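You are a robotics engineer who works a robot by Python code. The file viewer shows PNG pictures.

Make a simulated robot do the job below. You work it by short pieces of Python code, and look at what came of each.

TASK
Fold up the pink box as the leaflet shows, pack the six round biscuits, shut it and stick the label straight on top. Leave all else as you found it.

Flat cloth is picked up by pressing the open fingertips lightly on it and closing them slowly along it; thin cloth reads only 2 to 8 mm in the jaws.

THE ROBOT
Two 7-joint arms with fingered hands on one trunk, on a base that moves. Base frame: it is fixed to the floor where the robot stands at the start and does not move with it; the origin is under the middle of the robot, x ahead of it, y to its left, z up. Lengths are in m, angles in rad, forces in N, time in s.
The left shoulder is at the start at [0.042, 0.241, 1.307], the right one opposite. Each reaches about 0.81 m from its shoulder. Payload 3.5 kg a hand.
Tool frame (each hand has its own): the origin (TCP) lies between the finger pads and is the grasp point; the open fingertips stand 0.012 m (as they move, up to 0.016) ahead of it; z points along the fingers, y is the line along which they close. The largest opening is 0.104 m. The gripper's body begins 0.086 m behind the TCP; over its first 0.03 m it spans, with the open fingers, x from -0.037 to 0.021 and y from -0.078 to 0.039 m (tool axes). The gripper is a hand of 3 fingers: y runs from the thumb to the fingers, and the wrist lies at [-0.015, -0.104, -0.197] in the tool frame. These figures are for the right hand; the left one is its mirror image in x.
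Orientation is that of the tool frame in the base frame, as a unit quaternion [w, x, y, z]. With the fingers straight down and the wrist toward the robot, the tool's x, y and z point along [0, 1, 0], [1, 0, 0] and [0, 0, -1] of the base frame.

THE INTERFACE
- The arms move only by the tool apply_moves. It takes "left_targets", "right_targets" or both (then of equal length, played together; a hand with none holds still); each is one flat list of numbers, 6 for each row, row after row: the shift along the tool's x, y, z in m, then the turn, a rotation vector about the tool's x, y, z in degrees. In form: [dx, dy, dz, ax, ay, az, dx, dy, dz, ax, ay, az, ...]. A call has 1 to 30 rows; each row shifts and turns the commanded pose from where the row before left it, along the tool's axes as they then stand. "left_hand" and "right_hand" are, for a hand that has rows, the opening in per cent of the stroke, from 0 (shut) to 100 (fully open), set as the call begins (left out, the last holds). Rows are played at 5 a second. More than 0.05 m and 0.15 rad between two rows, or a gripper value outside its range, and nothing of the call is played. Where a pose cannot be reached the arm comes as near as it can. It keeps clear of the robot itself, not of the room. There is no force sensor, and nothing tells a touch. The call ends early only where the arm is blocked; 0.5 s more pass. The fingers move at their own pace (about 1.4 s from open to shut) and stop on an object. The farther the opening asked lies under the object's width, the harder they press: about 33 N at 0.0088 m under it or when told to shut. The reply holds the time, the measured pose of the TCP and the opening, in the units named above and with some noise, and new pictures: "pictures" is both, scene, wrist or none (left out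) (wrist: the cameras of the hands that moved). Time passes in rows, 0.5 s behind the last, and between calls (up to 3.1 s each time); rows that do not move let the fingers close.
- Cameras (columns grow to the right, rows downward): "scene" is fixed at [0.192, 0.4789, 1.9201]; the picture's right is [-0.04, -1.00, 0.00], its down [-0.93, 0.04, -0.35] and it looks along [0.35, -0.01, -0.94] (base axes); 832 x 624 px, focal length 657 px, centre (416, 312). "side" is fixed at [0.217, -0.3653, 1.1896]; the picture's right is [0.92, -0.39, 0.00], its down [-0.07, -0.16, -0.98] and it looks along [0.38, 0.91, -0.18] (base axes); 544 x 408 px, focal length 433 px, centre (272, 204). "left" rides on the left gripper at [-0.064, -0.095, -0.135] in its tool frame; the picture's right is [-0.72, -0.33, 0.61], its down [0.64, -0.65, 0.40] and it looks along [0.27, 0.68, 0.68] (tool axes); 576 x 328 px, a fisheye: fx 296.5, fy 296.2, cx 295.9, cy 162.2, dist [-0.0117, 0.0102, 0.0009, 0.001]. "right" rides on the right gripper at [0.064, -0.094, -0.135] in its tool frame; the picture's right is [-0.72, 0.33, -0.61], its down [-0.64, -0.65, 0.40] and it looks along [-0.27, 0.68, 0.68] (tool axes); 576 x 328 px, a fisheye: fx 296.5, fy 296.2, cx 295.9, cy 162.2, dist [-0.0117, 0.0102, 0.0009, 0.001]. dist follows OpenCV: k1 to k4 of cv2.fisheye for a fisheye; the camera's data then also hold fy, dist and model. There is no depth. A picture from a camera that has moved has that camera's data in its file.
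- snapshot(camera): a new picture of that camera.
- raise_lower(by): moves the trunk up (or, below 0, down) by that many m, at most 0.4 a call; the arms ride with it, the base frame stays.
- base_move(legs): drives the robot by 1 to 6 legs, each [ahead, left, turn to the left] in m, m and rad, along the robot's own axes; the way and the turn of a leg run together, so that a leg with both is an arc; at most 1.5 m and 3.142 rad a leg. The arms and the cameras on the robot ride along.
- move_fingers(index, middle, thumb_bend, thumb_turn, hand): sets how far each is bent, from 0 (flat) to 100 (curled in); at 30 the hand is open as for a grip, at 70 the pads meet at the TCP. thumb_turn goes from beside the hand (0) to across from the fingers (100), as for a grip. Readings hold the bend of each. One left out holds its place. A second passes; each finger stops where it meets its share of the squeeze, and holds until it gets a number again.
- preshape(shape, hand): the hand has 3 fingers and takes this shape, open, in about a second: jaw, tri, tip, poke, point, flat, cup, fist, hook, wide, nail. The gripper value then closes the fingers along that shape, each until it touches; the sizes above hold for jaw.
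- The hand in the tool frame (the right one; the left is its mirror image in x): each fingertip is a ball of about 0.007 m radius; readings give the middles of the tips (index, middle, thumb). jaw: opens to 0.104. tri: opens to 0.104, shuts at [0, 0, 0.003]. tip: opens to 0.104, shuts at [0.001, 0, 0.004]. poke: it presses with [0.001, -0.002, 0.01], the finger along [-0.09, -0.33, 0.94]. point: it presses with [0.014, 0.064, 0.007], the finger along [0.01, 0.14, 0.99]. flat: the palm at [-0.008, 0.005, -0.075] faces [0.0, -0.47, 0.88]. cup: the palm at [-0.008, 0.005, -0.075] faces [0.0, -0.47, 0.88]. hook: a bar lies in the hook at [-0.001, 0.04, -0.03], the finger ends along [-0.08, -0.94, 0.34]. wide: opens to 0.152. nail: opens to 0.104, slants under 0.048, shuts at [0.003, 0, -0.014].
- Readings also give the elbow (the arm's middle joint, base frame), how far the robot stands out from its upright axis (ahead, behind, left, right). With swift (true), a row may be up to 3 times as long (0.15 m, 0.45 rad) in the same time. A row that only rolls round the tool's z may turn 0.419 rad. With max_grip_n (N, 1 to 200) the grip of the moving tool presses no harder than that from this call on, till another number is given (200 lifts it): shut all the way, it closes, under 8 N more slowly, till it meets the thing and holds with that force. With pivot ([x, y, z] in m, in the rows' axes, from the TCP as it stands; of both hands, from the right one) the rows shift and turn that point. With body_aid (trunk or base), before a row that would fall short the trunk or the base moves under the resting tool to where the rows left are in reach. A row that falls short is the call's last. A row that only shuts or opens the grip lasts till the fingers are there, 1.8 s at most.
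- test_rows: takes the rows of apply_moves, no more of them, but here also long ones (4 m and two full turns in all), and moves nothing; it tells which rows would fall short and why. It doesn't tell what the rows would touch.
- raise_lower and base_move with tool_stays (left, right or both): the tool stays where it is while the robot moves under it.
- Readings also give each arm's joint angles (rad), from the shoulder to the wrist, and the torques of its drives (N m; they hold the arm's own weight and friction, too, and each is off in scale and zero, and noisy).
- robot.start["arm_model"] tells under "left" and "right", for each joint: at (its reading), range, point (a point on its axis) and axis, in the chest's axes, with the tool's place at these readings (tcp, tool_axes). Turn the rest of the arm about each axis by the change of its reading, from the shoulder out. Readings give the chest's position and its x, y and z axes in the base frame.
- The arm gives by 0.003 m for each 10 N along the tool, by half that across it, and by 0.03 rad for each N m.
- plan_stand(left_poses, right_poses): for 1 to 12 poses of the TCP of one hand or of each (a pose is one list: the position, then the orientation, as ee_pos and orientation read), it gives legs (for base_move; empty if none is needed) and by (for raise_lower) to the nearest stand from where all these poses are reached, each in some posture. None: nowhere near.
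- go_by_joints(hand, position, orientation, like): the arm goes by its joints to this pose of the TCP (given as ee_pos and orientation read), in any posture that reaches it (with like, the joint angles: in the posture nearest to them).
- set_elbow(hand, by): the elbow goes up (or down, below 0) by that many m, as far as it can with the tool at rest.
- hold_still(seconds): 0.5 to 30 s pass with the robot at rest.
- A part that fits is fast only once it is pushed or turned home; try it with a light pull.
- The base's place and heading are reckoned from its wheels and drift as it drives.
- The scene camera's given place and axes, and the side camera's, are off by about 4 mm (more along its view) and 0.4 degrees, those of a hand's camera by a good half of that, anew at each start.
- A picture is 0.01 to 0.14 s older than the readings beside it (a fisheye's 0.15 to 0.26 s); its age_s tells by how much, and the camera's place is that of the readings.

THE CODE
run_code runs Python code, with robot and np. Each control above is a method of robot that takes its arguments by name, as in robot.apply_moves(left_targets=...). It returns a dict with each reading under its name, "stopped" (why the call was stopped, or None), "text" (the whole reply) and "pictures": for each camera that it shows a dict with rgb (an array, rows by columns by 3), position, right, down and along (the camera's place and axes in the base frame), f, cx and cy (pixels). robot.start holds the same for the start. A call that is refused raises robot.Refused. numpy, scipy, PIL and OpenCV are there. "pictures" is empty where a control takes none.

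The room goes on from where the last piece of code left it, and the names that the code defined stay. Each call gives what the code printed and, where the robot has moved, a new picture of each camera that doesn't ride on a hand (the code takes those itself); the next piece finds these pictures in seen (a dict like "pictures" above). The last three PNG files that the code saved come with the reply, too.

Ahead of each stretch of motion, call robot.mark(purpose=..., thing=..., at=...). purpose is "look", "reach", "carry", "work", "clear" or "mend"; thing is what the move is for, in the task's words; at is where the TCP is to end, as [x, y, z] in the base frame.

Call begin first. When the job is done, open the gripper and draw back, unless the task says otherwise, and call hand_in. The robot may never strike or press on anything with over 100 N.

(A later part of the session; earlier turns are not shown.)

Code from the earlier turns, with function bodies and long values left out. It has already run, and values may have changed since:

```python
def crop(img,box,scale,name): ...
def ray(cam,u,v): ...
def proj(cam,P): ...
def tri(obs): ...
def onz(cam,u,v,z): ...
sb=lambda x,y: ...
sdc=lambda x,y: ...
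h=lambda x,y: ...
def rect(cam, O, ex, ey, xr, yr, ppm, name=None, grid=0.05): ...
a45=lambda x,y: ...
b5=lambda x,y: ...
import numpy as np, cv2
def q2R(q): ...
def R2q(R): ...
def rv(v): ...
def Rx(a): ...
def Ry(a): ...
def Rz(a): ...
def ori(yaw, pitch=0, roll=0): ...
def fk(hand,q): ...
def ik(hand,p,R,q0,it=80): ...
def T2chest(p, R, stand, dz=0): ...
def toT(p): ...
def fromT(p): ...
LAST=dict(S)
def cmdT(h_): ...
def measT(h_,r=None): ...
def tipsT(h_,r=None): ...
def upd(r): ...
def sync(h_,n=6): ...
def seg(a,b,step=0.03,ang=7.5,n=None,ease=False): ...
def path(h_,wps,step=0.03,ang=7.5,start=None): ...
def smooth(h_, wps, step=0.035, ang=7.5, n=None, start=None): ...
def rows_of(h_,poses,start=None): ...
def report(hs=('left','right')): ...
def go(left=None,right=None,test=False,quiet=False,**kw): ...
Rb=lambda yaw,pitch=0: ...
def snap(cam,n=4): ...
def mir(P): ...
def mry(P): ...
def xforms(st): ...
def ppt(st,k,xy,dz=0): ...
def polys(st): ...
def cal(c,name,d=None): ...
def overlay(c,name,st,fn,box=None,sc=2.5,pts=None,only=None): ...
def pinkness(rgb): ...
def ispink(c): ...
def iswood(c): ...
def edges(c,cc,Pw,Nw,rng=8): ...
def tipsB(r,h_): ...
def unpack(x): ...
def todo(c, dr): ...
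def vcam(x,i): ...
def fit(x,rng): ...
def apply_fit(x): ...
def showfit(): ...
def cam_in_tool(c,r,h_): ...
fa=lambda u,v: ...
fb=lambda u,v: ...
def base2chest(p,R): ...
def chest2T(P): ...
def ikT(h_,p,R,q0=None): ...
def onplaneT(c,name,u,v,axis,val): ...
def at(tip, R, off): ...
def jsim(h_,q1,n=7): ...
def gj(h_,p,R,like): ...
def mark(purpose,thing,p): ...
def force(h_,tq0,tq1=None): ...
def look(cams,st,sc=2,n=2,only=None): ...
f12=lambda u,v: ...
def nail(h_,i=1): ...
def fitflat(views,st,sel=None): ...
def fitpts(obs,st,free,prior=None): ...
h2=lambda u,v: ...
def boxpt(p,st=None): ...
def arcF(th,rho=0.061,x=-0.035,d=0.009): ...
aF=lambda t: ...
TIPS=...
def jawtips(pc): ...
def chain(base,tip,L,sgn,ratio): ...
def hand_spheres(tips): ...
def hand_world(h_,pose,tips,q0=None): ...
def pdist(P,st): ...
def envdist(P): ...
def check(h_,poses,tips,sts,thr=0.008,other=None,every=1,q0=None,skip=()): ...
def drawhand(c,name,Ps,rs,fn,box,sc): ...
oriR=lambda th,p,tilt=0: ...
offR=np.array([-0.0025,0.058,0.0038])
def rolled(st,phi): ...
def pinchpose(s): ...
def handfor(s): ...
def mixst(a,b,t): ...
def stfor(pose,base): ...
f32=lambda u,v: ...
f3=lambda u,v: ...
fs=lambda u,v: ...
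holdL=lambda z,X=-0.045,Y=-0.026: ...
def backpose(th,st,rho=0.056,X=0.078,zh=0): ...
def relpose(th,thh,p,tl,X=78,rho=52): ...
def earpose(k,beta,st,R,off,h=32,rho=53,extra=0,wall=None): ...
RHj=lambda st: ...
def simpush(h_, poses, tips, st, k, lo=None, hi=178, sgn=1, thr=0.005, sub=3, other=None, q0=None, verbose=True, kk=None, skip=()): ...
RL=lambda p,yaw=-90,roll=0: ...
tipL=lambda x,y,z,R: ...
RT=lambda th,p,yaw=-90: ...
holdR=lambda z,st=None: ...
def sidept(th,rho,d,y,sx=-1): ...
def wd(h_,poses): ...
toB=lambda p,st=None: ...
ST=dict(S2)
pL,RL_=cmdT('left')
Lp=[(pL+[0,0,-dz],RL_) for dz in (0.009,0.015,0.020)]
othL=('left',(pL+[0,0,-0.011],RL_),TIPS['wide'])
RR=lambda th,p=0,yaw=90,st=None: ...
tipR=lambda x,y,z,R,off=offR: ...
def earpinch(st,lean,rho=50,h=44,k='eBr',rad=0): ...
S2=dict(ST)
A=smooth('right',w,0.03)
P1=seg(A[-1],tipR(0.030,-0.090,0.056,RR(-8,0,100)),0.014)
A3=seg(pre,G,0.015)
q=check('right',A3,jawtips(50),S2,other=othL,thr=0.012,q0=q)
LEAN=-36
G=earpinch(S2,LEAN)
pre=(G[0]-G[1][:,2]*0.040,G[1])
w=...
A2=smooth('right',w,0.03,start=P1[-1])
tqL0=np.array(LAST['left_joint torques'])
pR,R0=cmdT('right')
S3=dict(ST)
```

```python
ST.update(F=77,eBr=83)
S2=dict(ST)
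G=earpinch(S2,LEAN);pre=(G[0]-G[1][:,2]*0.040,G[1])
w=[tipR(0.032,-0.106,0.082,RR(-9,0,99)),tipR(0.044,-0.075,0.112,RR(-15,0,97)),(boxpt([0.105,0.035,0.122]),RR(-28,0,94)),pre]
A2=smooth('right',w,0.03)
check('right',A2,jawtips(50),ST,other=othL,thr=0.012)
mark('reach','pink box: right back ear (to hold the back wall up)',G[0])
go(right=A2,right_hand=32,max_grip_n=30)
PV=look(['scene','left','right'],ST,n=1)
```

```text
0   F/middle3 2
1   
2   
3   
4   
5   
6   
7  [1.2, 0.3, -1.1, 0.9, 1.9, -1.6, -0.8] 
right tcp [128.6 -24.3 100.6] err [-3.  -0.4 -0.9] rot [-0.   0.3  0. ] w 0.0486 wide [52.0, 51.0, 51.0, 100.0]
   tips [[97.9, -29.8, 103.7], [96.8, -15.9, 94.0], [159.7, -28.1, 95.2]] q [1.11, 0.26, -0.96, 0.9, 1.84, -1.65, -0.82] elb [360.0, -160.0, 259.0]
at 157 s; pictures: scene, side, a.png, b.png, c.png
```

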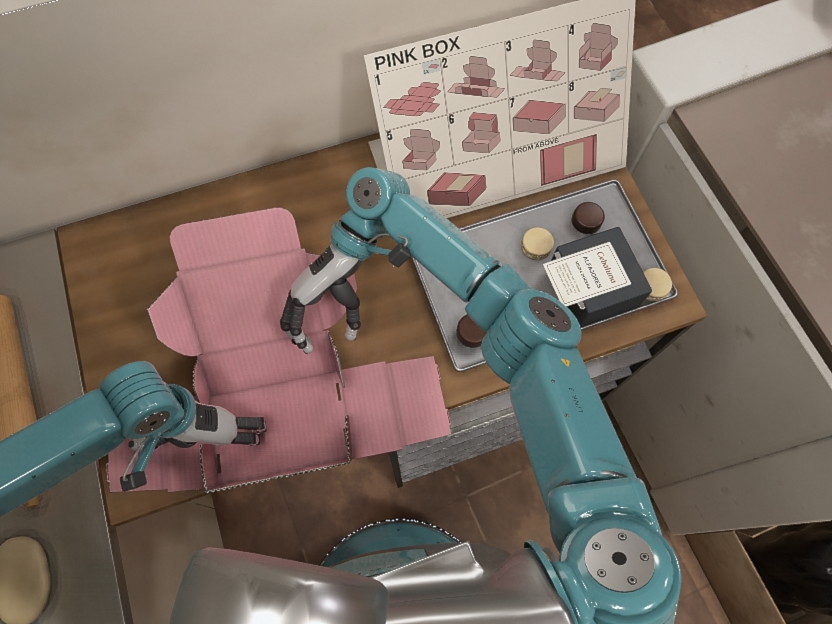

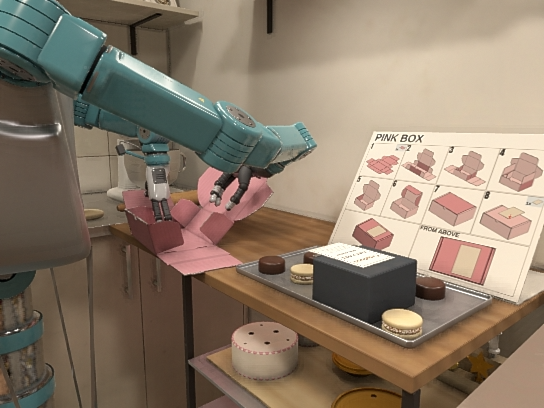

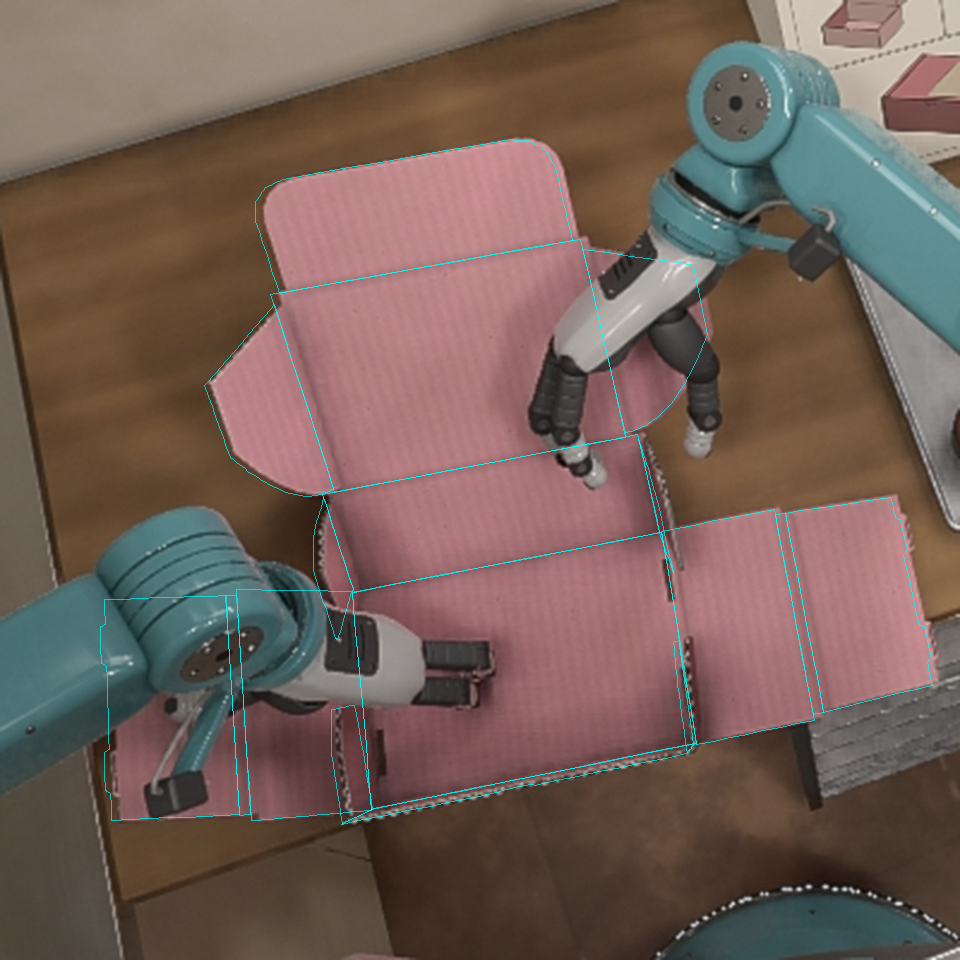

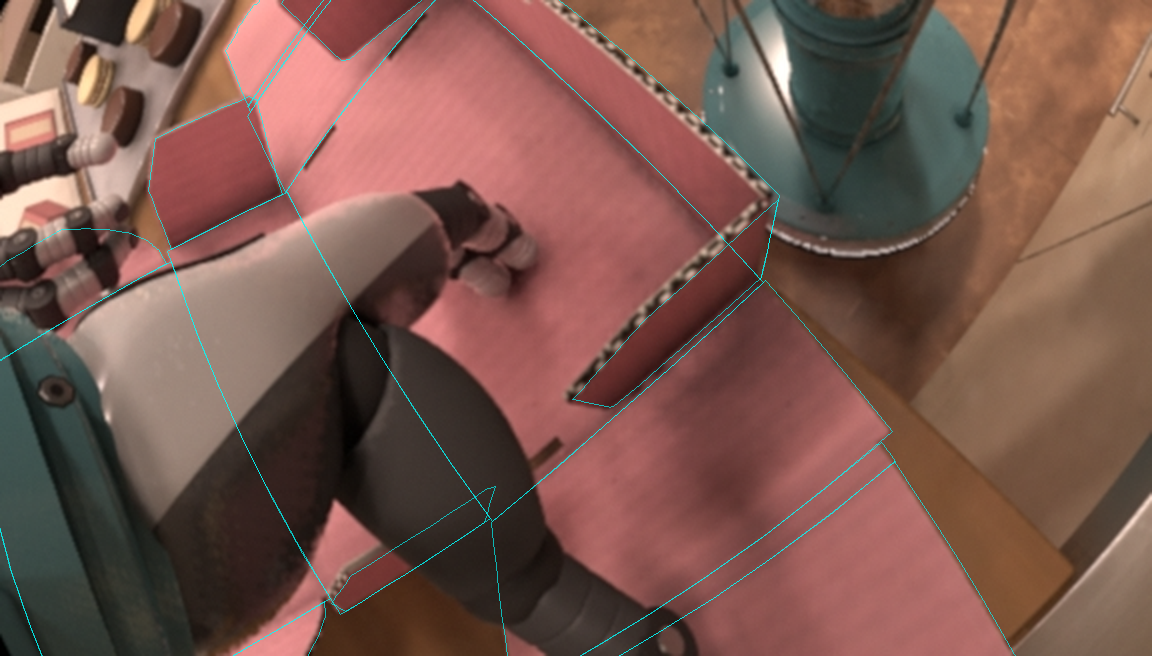

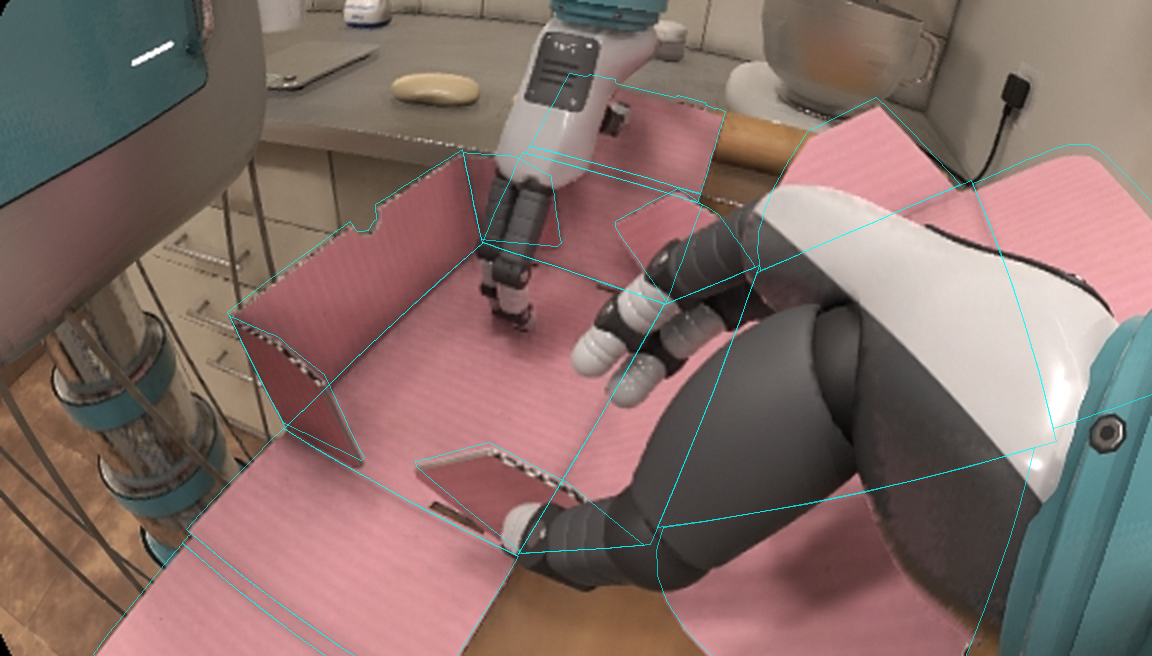

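```python
ST['x']+=3.0;ST['y']+=0.4
G=earpinch(ST,LEAN)
A3=path('right',[(*G,0.015)])
go(right=A3,quiet=True)
tqR0=np.array(LAST['right_joint torques'])
go(right=[G],right_hand=0,max_grip_n=30)
arc=[]
for t in np.linspace(0,1,9)[1:]:
    s=dict(ST);s.update(B=ST['B']+(82-ST['B'])*t,eBr=83+13*t);arc.append(earpinch(s,LEAN,rad=0.0005+0.003*t))
PV=look(['scene','left','right'],ST,n=1)
```

```text
right tcp [130.6 -47.2  65.5] err [-0.1 -0.4 -3.7] rot [ 0.2  0.2 -0.1] w 0.0 wide [71.0, 71.0, 68.0, 100.0]
   tips [[126.7, -53.6, 66.0], [126.9, -39.4, 56.5], [139.6, -48.9, 62.9]] q [1.02, 0.31, -1.0, 1.0, 1.84, -1.57, -0.82] elb [378.0, -176.0, 239.0]
at 161 s; pictures: scene, side, a.png, b.png, c.png
```

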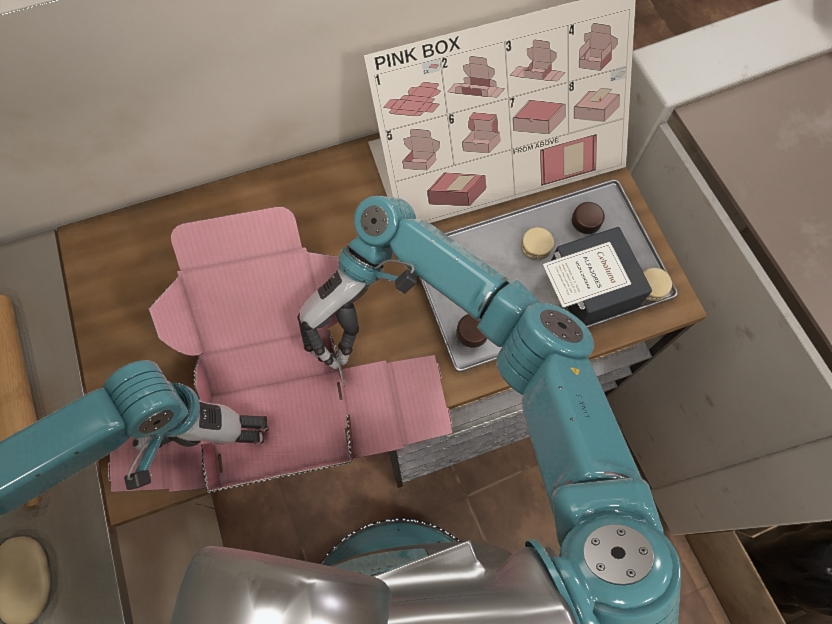

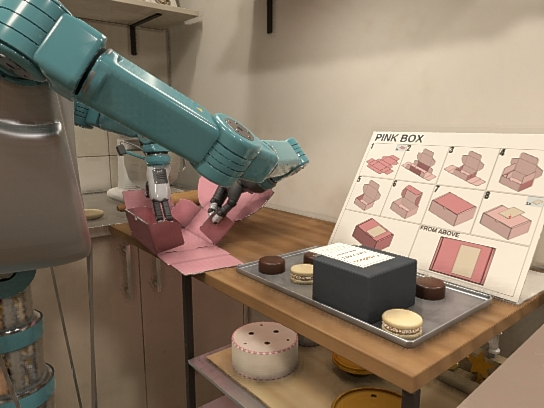

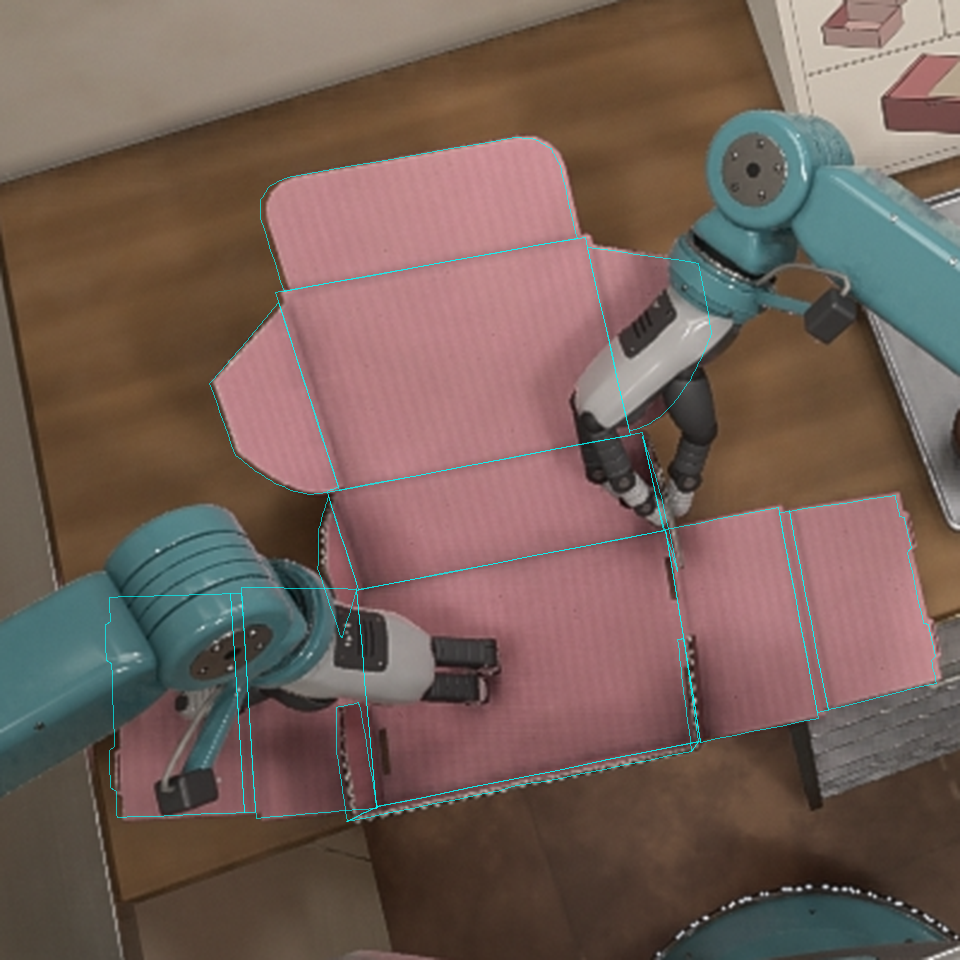

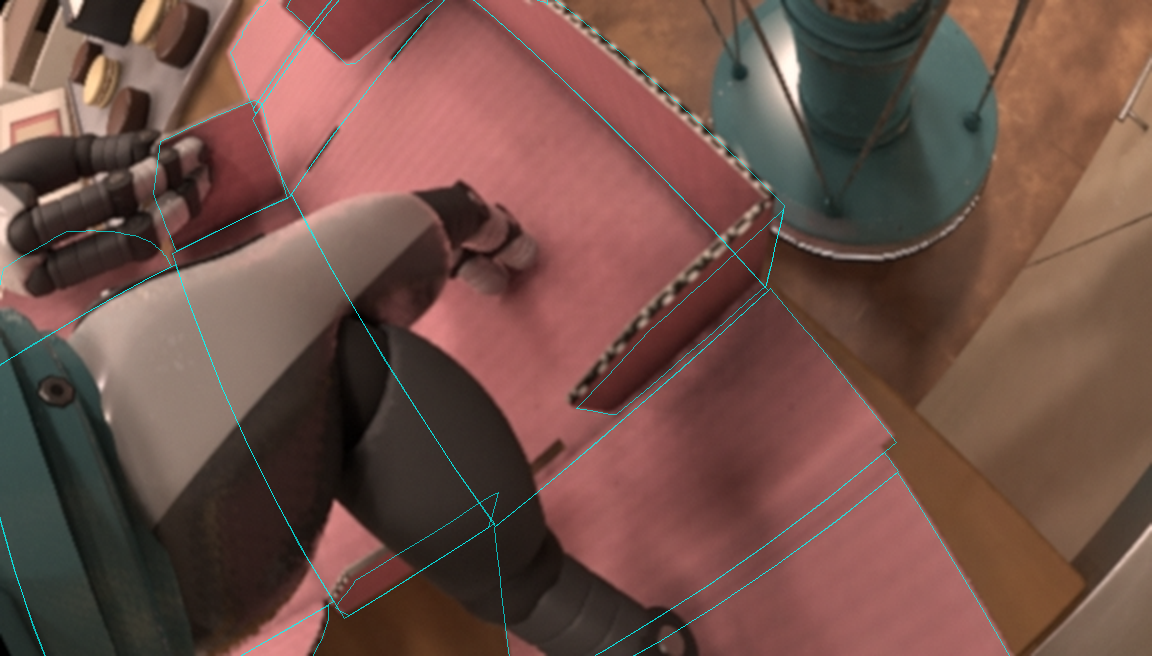

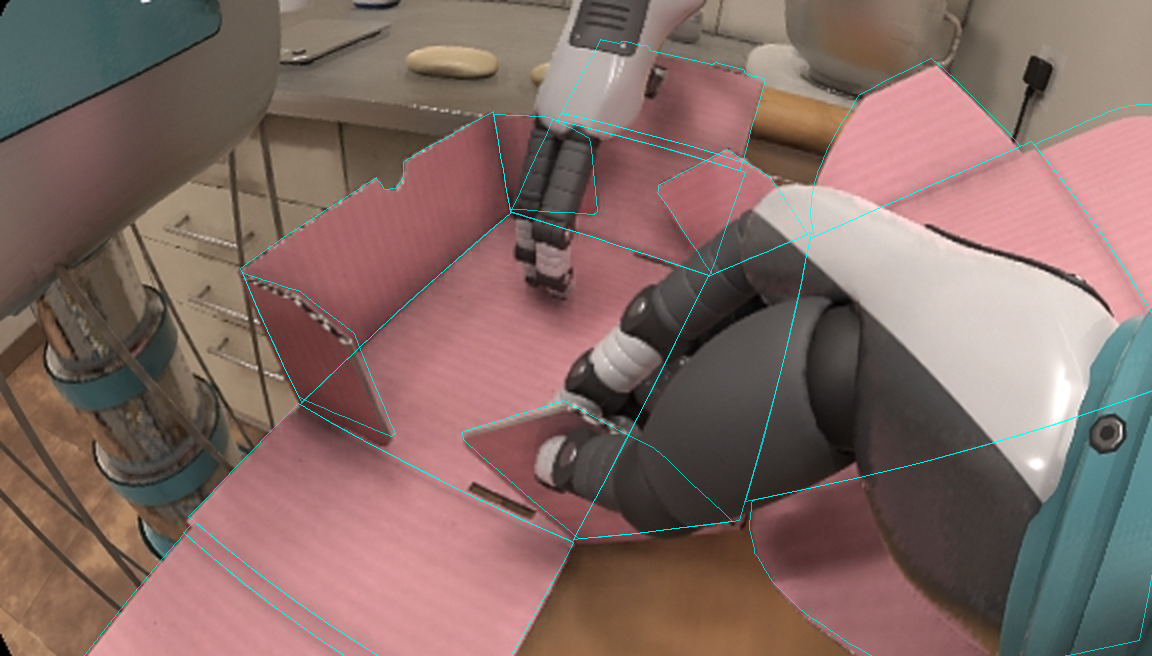

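```python
arc=[]
for t in np.linspace(0,1,10)[1:]:
    s=dict(ST);s.update(B=ST['B']+(81-ST['B'])*t,eBr=83+13*t);arc.append(earpinch(s,LEAN,rad=0.001+0.005*t))
tqR0=np.array(LAST['right_joint torques'])
mark('work','pink box: hold the back wall up',arc[-1][0])
go(right=arc)
print(force('right',tqR0))
S3=dict(s);S3['L']=-30
PV=look(['scene','left','right'],S3,n=1)
```

```text
right tcp [112.2 -75.8  56.6] err [-2.3  3.3  7. ] rot [1.2 0.  0. ] w 0.0 wide [71.0, 72.0, 68.0, 100.0]
   tips [[107.2, -81.4, 56.7], [112.8, -67.4, 46.8], [120.5, -80.0, 55.2]] q [0.91, 0.44, -1.01, 1.36, 1.72, -1.36, -0.47] elb [411.0, -202.0, 220.0]
[ -0.3  -3.2 -18.2]
at 163 s; pictures: scene, side, a.png, b.png, c.png
```

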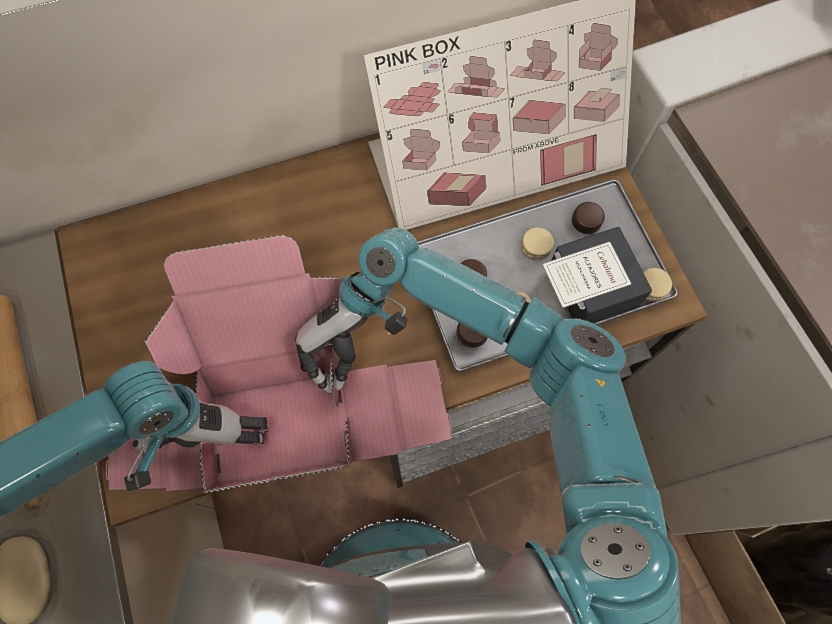

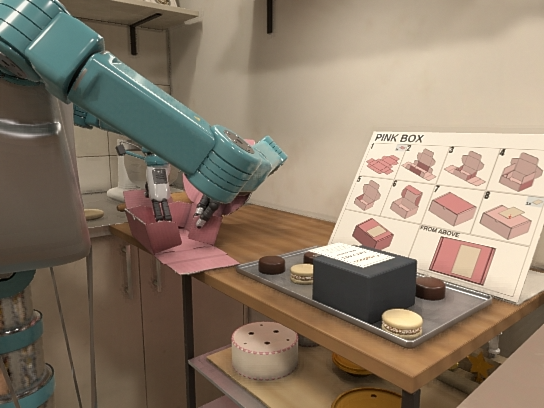

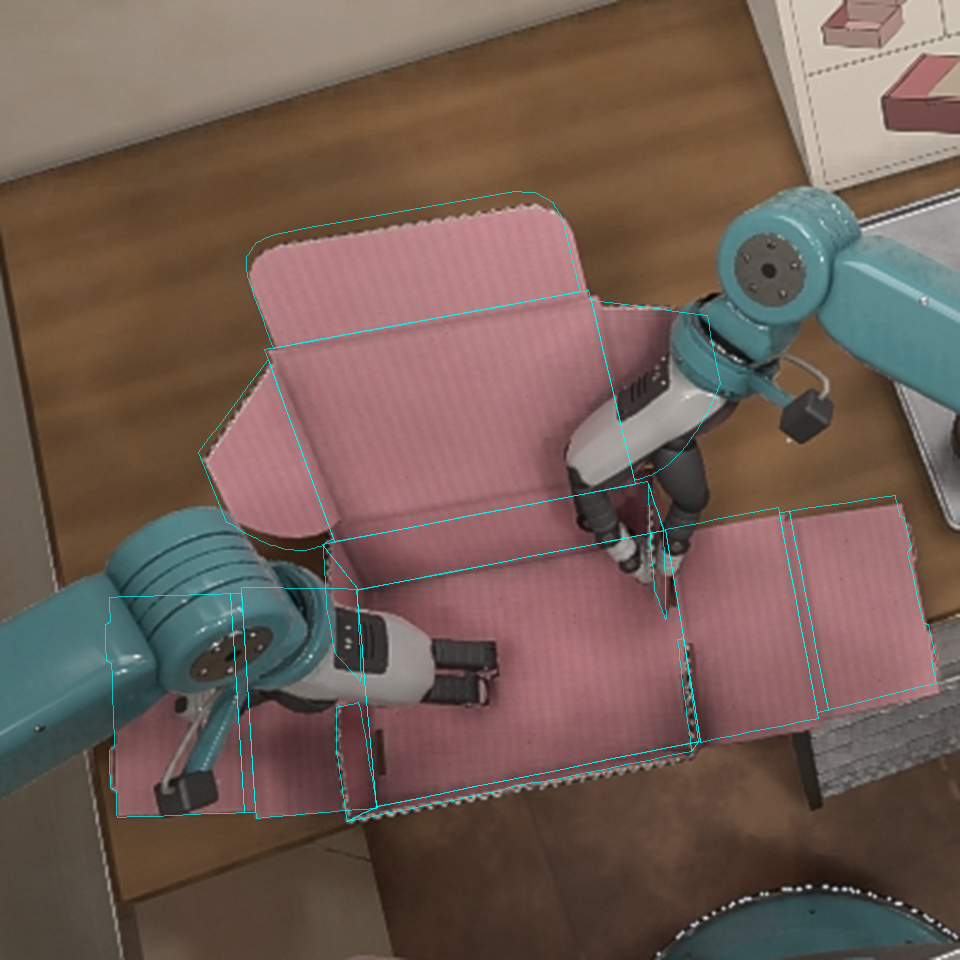

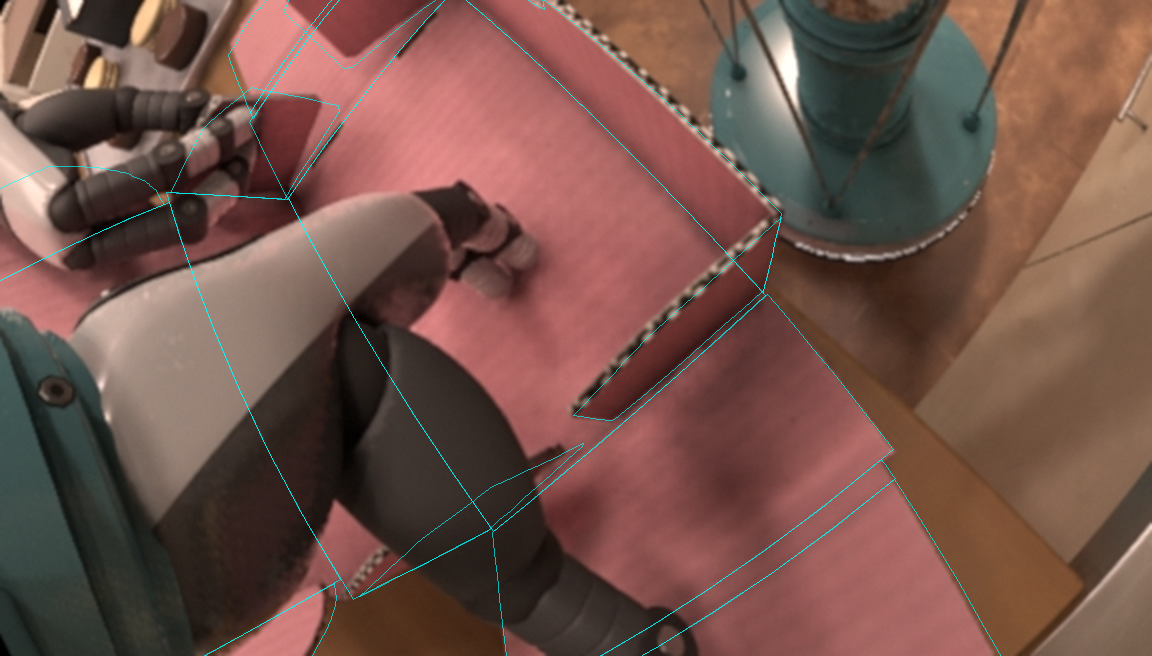

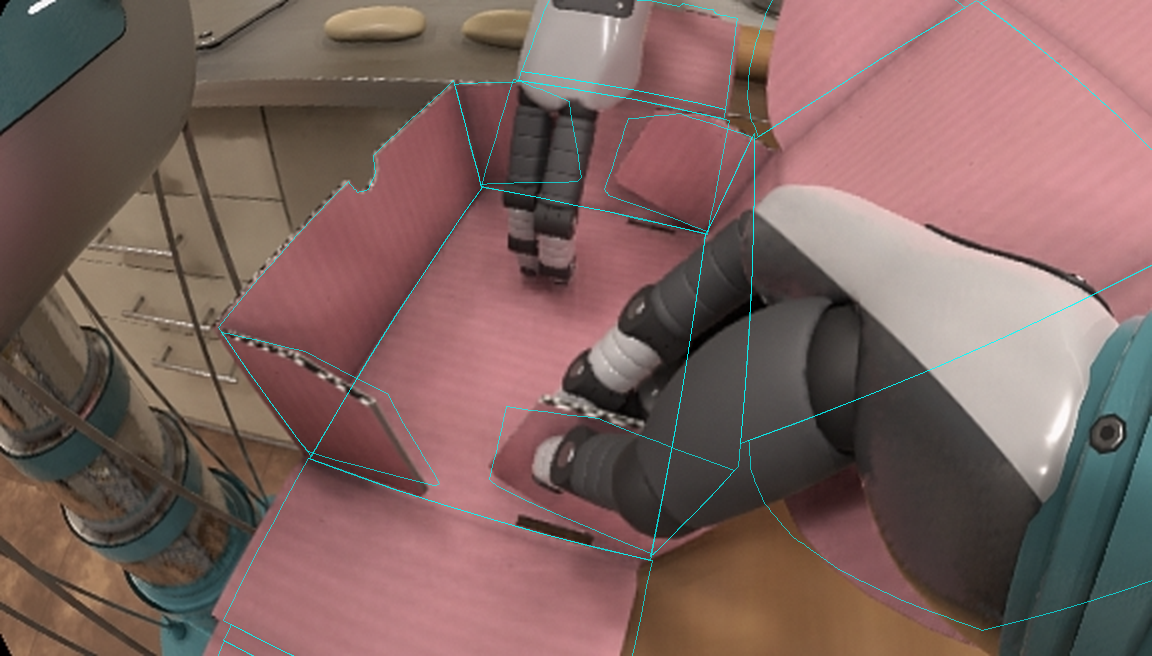

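```python
c=PV['scene'];l=PV['left'];rr=PV['right']
obs=[(c,'scene','Ir',(255.6,-63.8),fs(938,693)),(c,'scene','Ir',(255.6,63.8),fs(901,504)),(c,'scene','L',(93,279),fs(598,297)),(c,'scene','L',(-93,279),fs(270,351)),(c,'scene','F',(100.7,-142.7),fs(694,755)),(c,'scene','F',(-100.7,-142.7),fs(346,820)),(c,'scene','fl',(-156.8,250),fs(205,460)),
(c,'scene','Il',(-255.6,-63.8),fs(116,818)),(c,'scene','B',(-100.7,143),fs(329,526)),(c,'scene','Or',(102,70.8),fs(664,534)),
(l,'left','F',(-100.7,-142.7),h2(780,209)),(l,'left','Ol',(-177.7,-70.8),h2(894,452)),(l,'left','eBr',(165.7,73),h2(318,97)),(rr,'right','F',(100.7,-142.7),h2(219,330)),(rr,'right','eFr',(165.7,-124.7),h2(372,402)),(rr,'right','Or',(177.7,-70.8),h2(211,614)),(rr,'right','Or',(102,70.8),h2(643,558)),(rr,'right','eBl',(-165.7,124.7),h2(655,114)),(rr,'right','B',(-100.7,143),h2(777,150)),(rr,'right','eBr',(165.7,124.7),h2(541,399))]
S3=fitpts(obs,S3,['x','y','yaw','B','L','F','eFr','eBr','eBl','Ol','Il','fl'])
for i,k in enumerate(['scene','left','right']): overlay(PV[k],k,S3,'abc'[i]+'.png',box={'scene':(60,150,460,550)}.get(k),sc={'scene':2.4}.get(k,2))
X=xforms(S3)['eBr'];print('tips in ear coords',(((tipsT('right')-X[1])@X[0])*1000-[100.7,70,0]).round(1))
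check('right',[measT('right')],jawtips(0),S3,thr=0.03)
```

```text
{'x': 16.4, 'y': -100.5, 'yaw': -8.9, 'B': 68.8, 'L': -8.2, 'F': 77.9, 'eFr': 85.5, 'eBr': 95.8, 'eBl': 96.2, 'Ol': 40.3, 'Il': 0.4, 'fl': 55.1} res [ 0.6 -0.4 -0.2 -0.5 -1.3 -0.9 -1.6 -0.1 -0.6  0.4  0.2  0.6 -0.2  0.5 -0.1 -0.1 -0.9 -1.   2.6  0.   0.2  2.   0.8 -0.7  1.9  0.1 -3.2 -2.2  0.6  0.4  1.
  0.9 -1.   3.  -0.3 -0.   0.5 -0.7  0.8  0.9]
tips in ear coords [[56.2 39.4  8.3]
 [38.7 35.5  6.7]
 [51.2 39.3 -4.2]]
0  [0.9, 0.4, -1.1, 1.4, 1.8, -1.3, -0.5] B/middle1 14, L/palm 2, eBr/thumb3 -5, fr/flange -18
at 163 s; pictures: a.png, b.png, c.png
```

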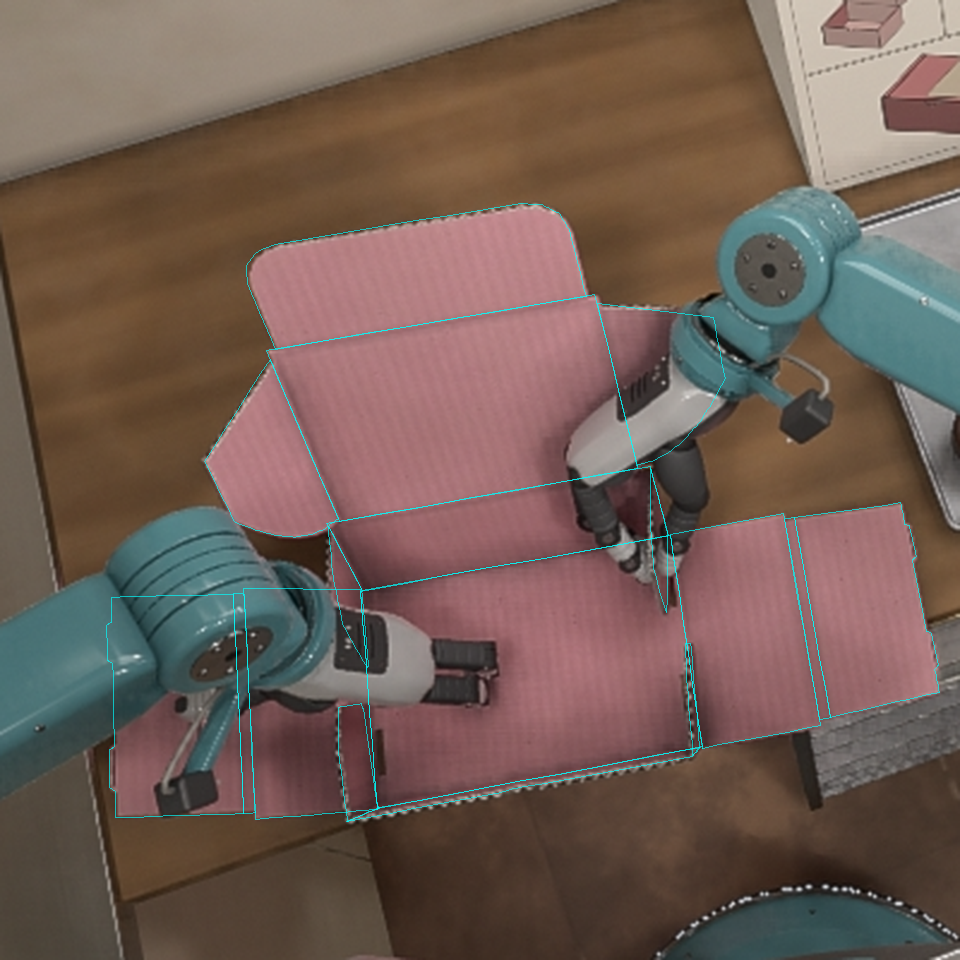

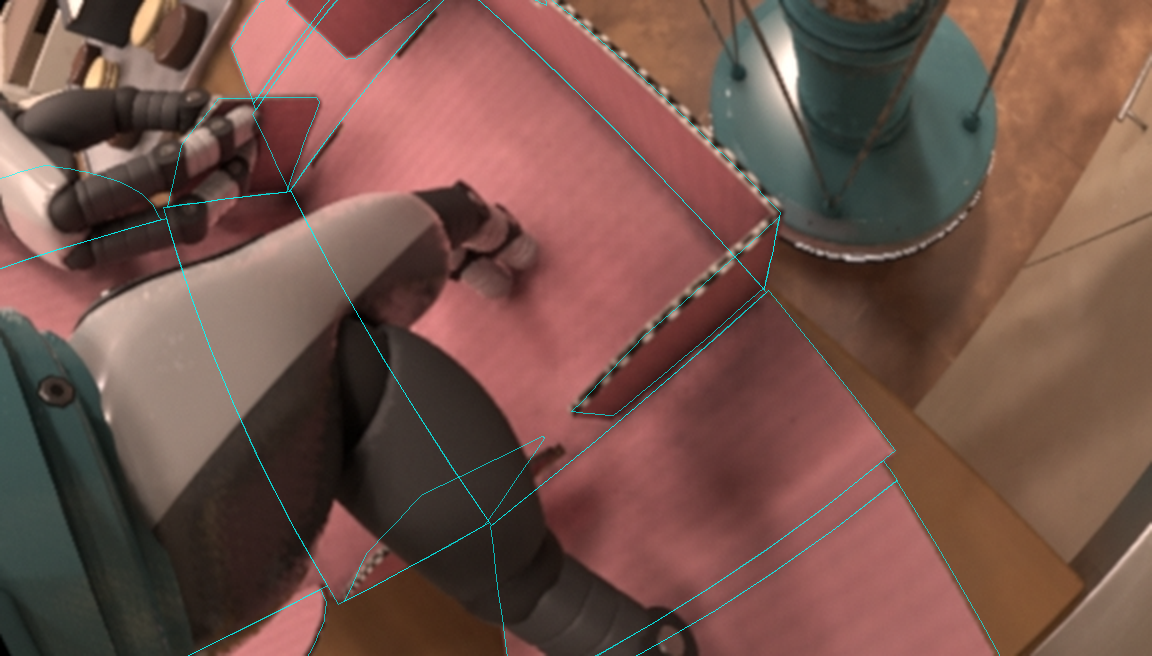

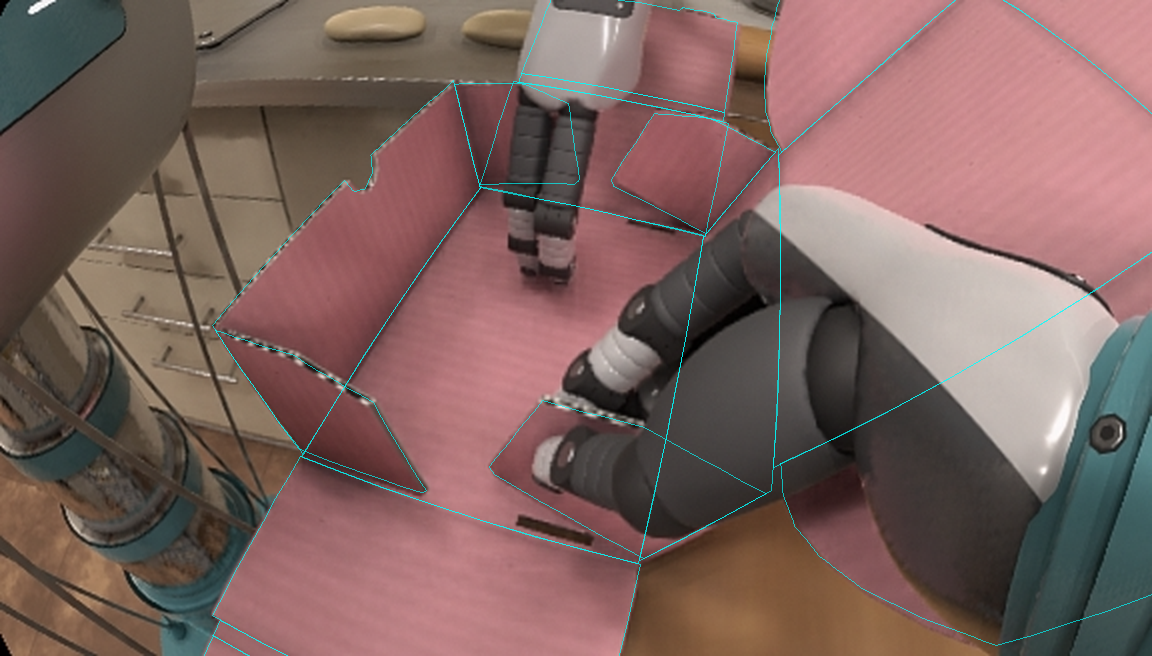

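```python
ST=dict(S3);ST['fr']=-12;RB=Rz(ST['yaw'])
def wtips(w): return jawtips(w/0.104*100)
def sidestate(st,s,th,ph):
    o=dict(st);o['O'+s]=th;o['R'+s]=ph/2;o['I'+s]=ph/2;return o
def rollpose(st,s,th,ph,rho,w,pitch=None,zt=0.04,y=-0.010,tilt=4,xt=None):
    sx=-1 if s=='l' else 1;o=sidestate(st,s,th,ph)
    F=toB(ppt(o,'I'+s,(sx*(184.5+rho*1000),0),-8.0),st);F[1]=y
    tp=wtips(w);off=tp[:2].mean(0)*[sx,1,1];D=off[1]-tp[2][1]
    if pitch is None:
        xt=xt or (0.102+0.008/np.sin(np.radians(th))+zt/np.tan(np.radians(th)));dx=abs(F[0]-sx*xt)
        pitch=np.degrees(np.arccos(min(1,dx/D)))*np.sign(F[2]-zt+1e-9)
    R=Rz(st['yaw'])@Rx(tilt)@ori(90*sx,pitch)
    return at(boxpt(F,st),R,off),o,pitch,F
W0=0.072
offW=lambda w,sx=-1:wtips(w)[:2].mean(0)*[sx,1,1]
tipW=lambda x,y,z,R,w=W0:at(boxpt([x,y,z]),R,offW(w))
pL,RL_=cmdT('left')
w=[(pL+[-0.005,0,0.06],RL_@Rx(-4)),tipW(-0.13,-0.016,0.135,RT(2,-12)),tipW(-0.215,-0.012,0.130,RT(4,4)),tipW(-0.243,-0.010,0.105,RT(4,12)),tipW(-0.238,-0.010,0.080,RT(4,16))]
A=smooth('left',w,0.032)
othR=('right',measT('right'),jawtips(0))
q=check('left',A,wtips(W0),ST,other=othR,thr=0.015);print(len(A))
ph1=[(46,4,0.060,18),(55,10,0.058,23),(65,20,0.056,29),(75,35,0.055,35),(82,50,0.055,39),(85,70,0.055,41)]
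RS=[rollpose(ST,'l',th,ph,rho,W0,p) for th,ph,rho,p in ph1]
for r_ in RS: print(r_[3].round(3),toB(r_[0][0]+r_[0][1]@wtips(W0)[2]).round(3))
q=check('left',[r_[0] for r_ in RS],wtips(W0),[r_[1] for r_ in RS],other=othR,thr=0.012,q0=q)
```

```text
0   eFl/index3 10, eBl/middle3 9
1   eFl/index3 7
2   
3   
4   
5   
6   
7   
8   
9  [0.6, 1.0, -0.6, 1.4, 2.0, -1.5, -1.7] Il/index2 6, pin/thumb2 10
10
[-0.204 -0.01   0.1  ] [-0.286 -0.011  0.075]
[-0.181 -0.01   0.117] [-0.26  -0.01   0.085]
[-0.149 -0.01   0.13 ] [-0.224 -0.01   0.09 ]
[-0.11  -0.01   0.134] [-0.181 -0.009  0.086]
[-0.08  -0.01   0.128] [-0.147 -0.009  0.075]
[-0.059 -0.01   0.112] [-0.124 -0.009  0.057]
0   Il/index3 -7
1   Il/index2 -7
2   Il/index2 -2
3   Il/middle3 -0
4   Il/middle3 -0
5  [0.4, 0.6, -0.3, 1.6, 2.0, -1.5, -1.5] Ol/thumb3 9, Il/index3 -0
at 163 s; pictures: none, as the robot has not moved
```

```python
w=[(pL+[0.002,0,0.06],RL_@Rx(-4)),tipW(-0.13,-0.016,0.135,RT(2,-14)),tipW(-0.215,-0.012,0.130,RT(4,0)),tipW(-0.243,-0.010,0.108,RT(4,8)),tipW(-0.239,-0.010,0.084,RT(4,12))]
A=smooth('left',w,0.032)
q=check('left',A,wtips(W0),ST,other=othR,thr=0.018)
mark('reach','pink box: left inner wall',A[-1][0])
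go(left=A,left_hand=W0/0.152*100,max_grip_n=25)
print(force('right',tqR0));report(('right',))
PV=look(['scene','left','right'],ST,n=1)
```

```text
0   eFl/index3 13, eBl/middle3 11
1   eFl/index3 14
2   
3   
4   
5   
6   
7   
8   Il/index3 16
9  [0.6, 1.1, -0.6, 1.5, 2.0, -1.5, -1.6] Il/index2 5, pin/thumb3 14
left tcp [-263.1  -68.6   80.5] err [0.5 0.5 0.1] rot [-0.  -0.1  0.3] w 0.0719 wide [42.0, 42.0, 43.0, 99.0]
   tips [[-221.5, -81.7, 85.4], [-219.8, -64.1, 86.9], [-305.4, -61.8, 68.6]] q [1.14, 1.21, -1.39, 1.48, 2.33, -1.25, -1.77] elb [-447.0, -309.0, 336.0]
[  0.8  -1.8 -18. ]
right tcp [111.8 -76.1  56.5] err [-2.7  3.   6.9] rot [ 1.   0.2 -0. ] w 0.0 wide [71.0, 72.0, 68.0, 100.0]
   tips [[106.8, -81.7, 56.6], [112.6, -67.3, 46.2], [120.1, -80.3, 55.1]] q [0.92, 0.44, -1.01, 1.36, 1.72, -1.36, -0.46] elb [412.0, -200.0, 219.0]
at 166 s; pictures: scene, side, a.png, b.png, c.png
```

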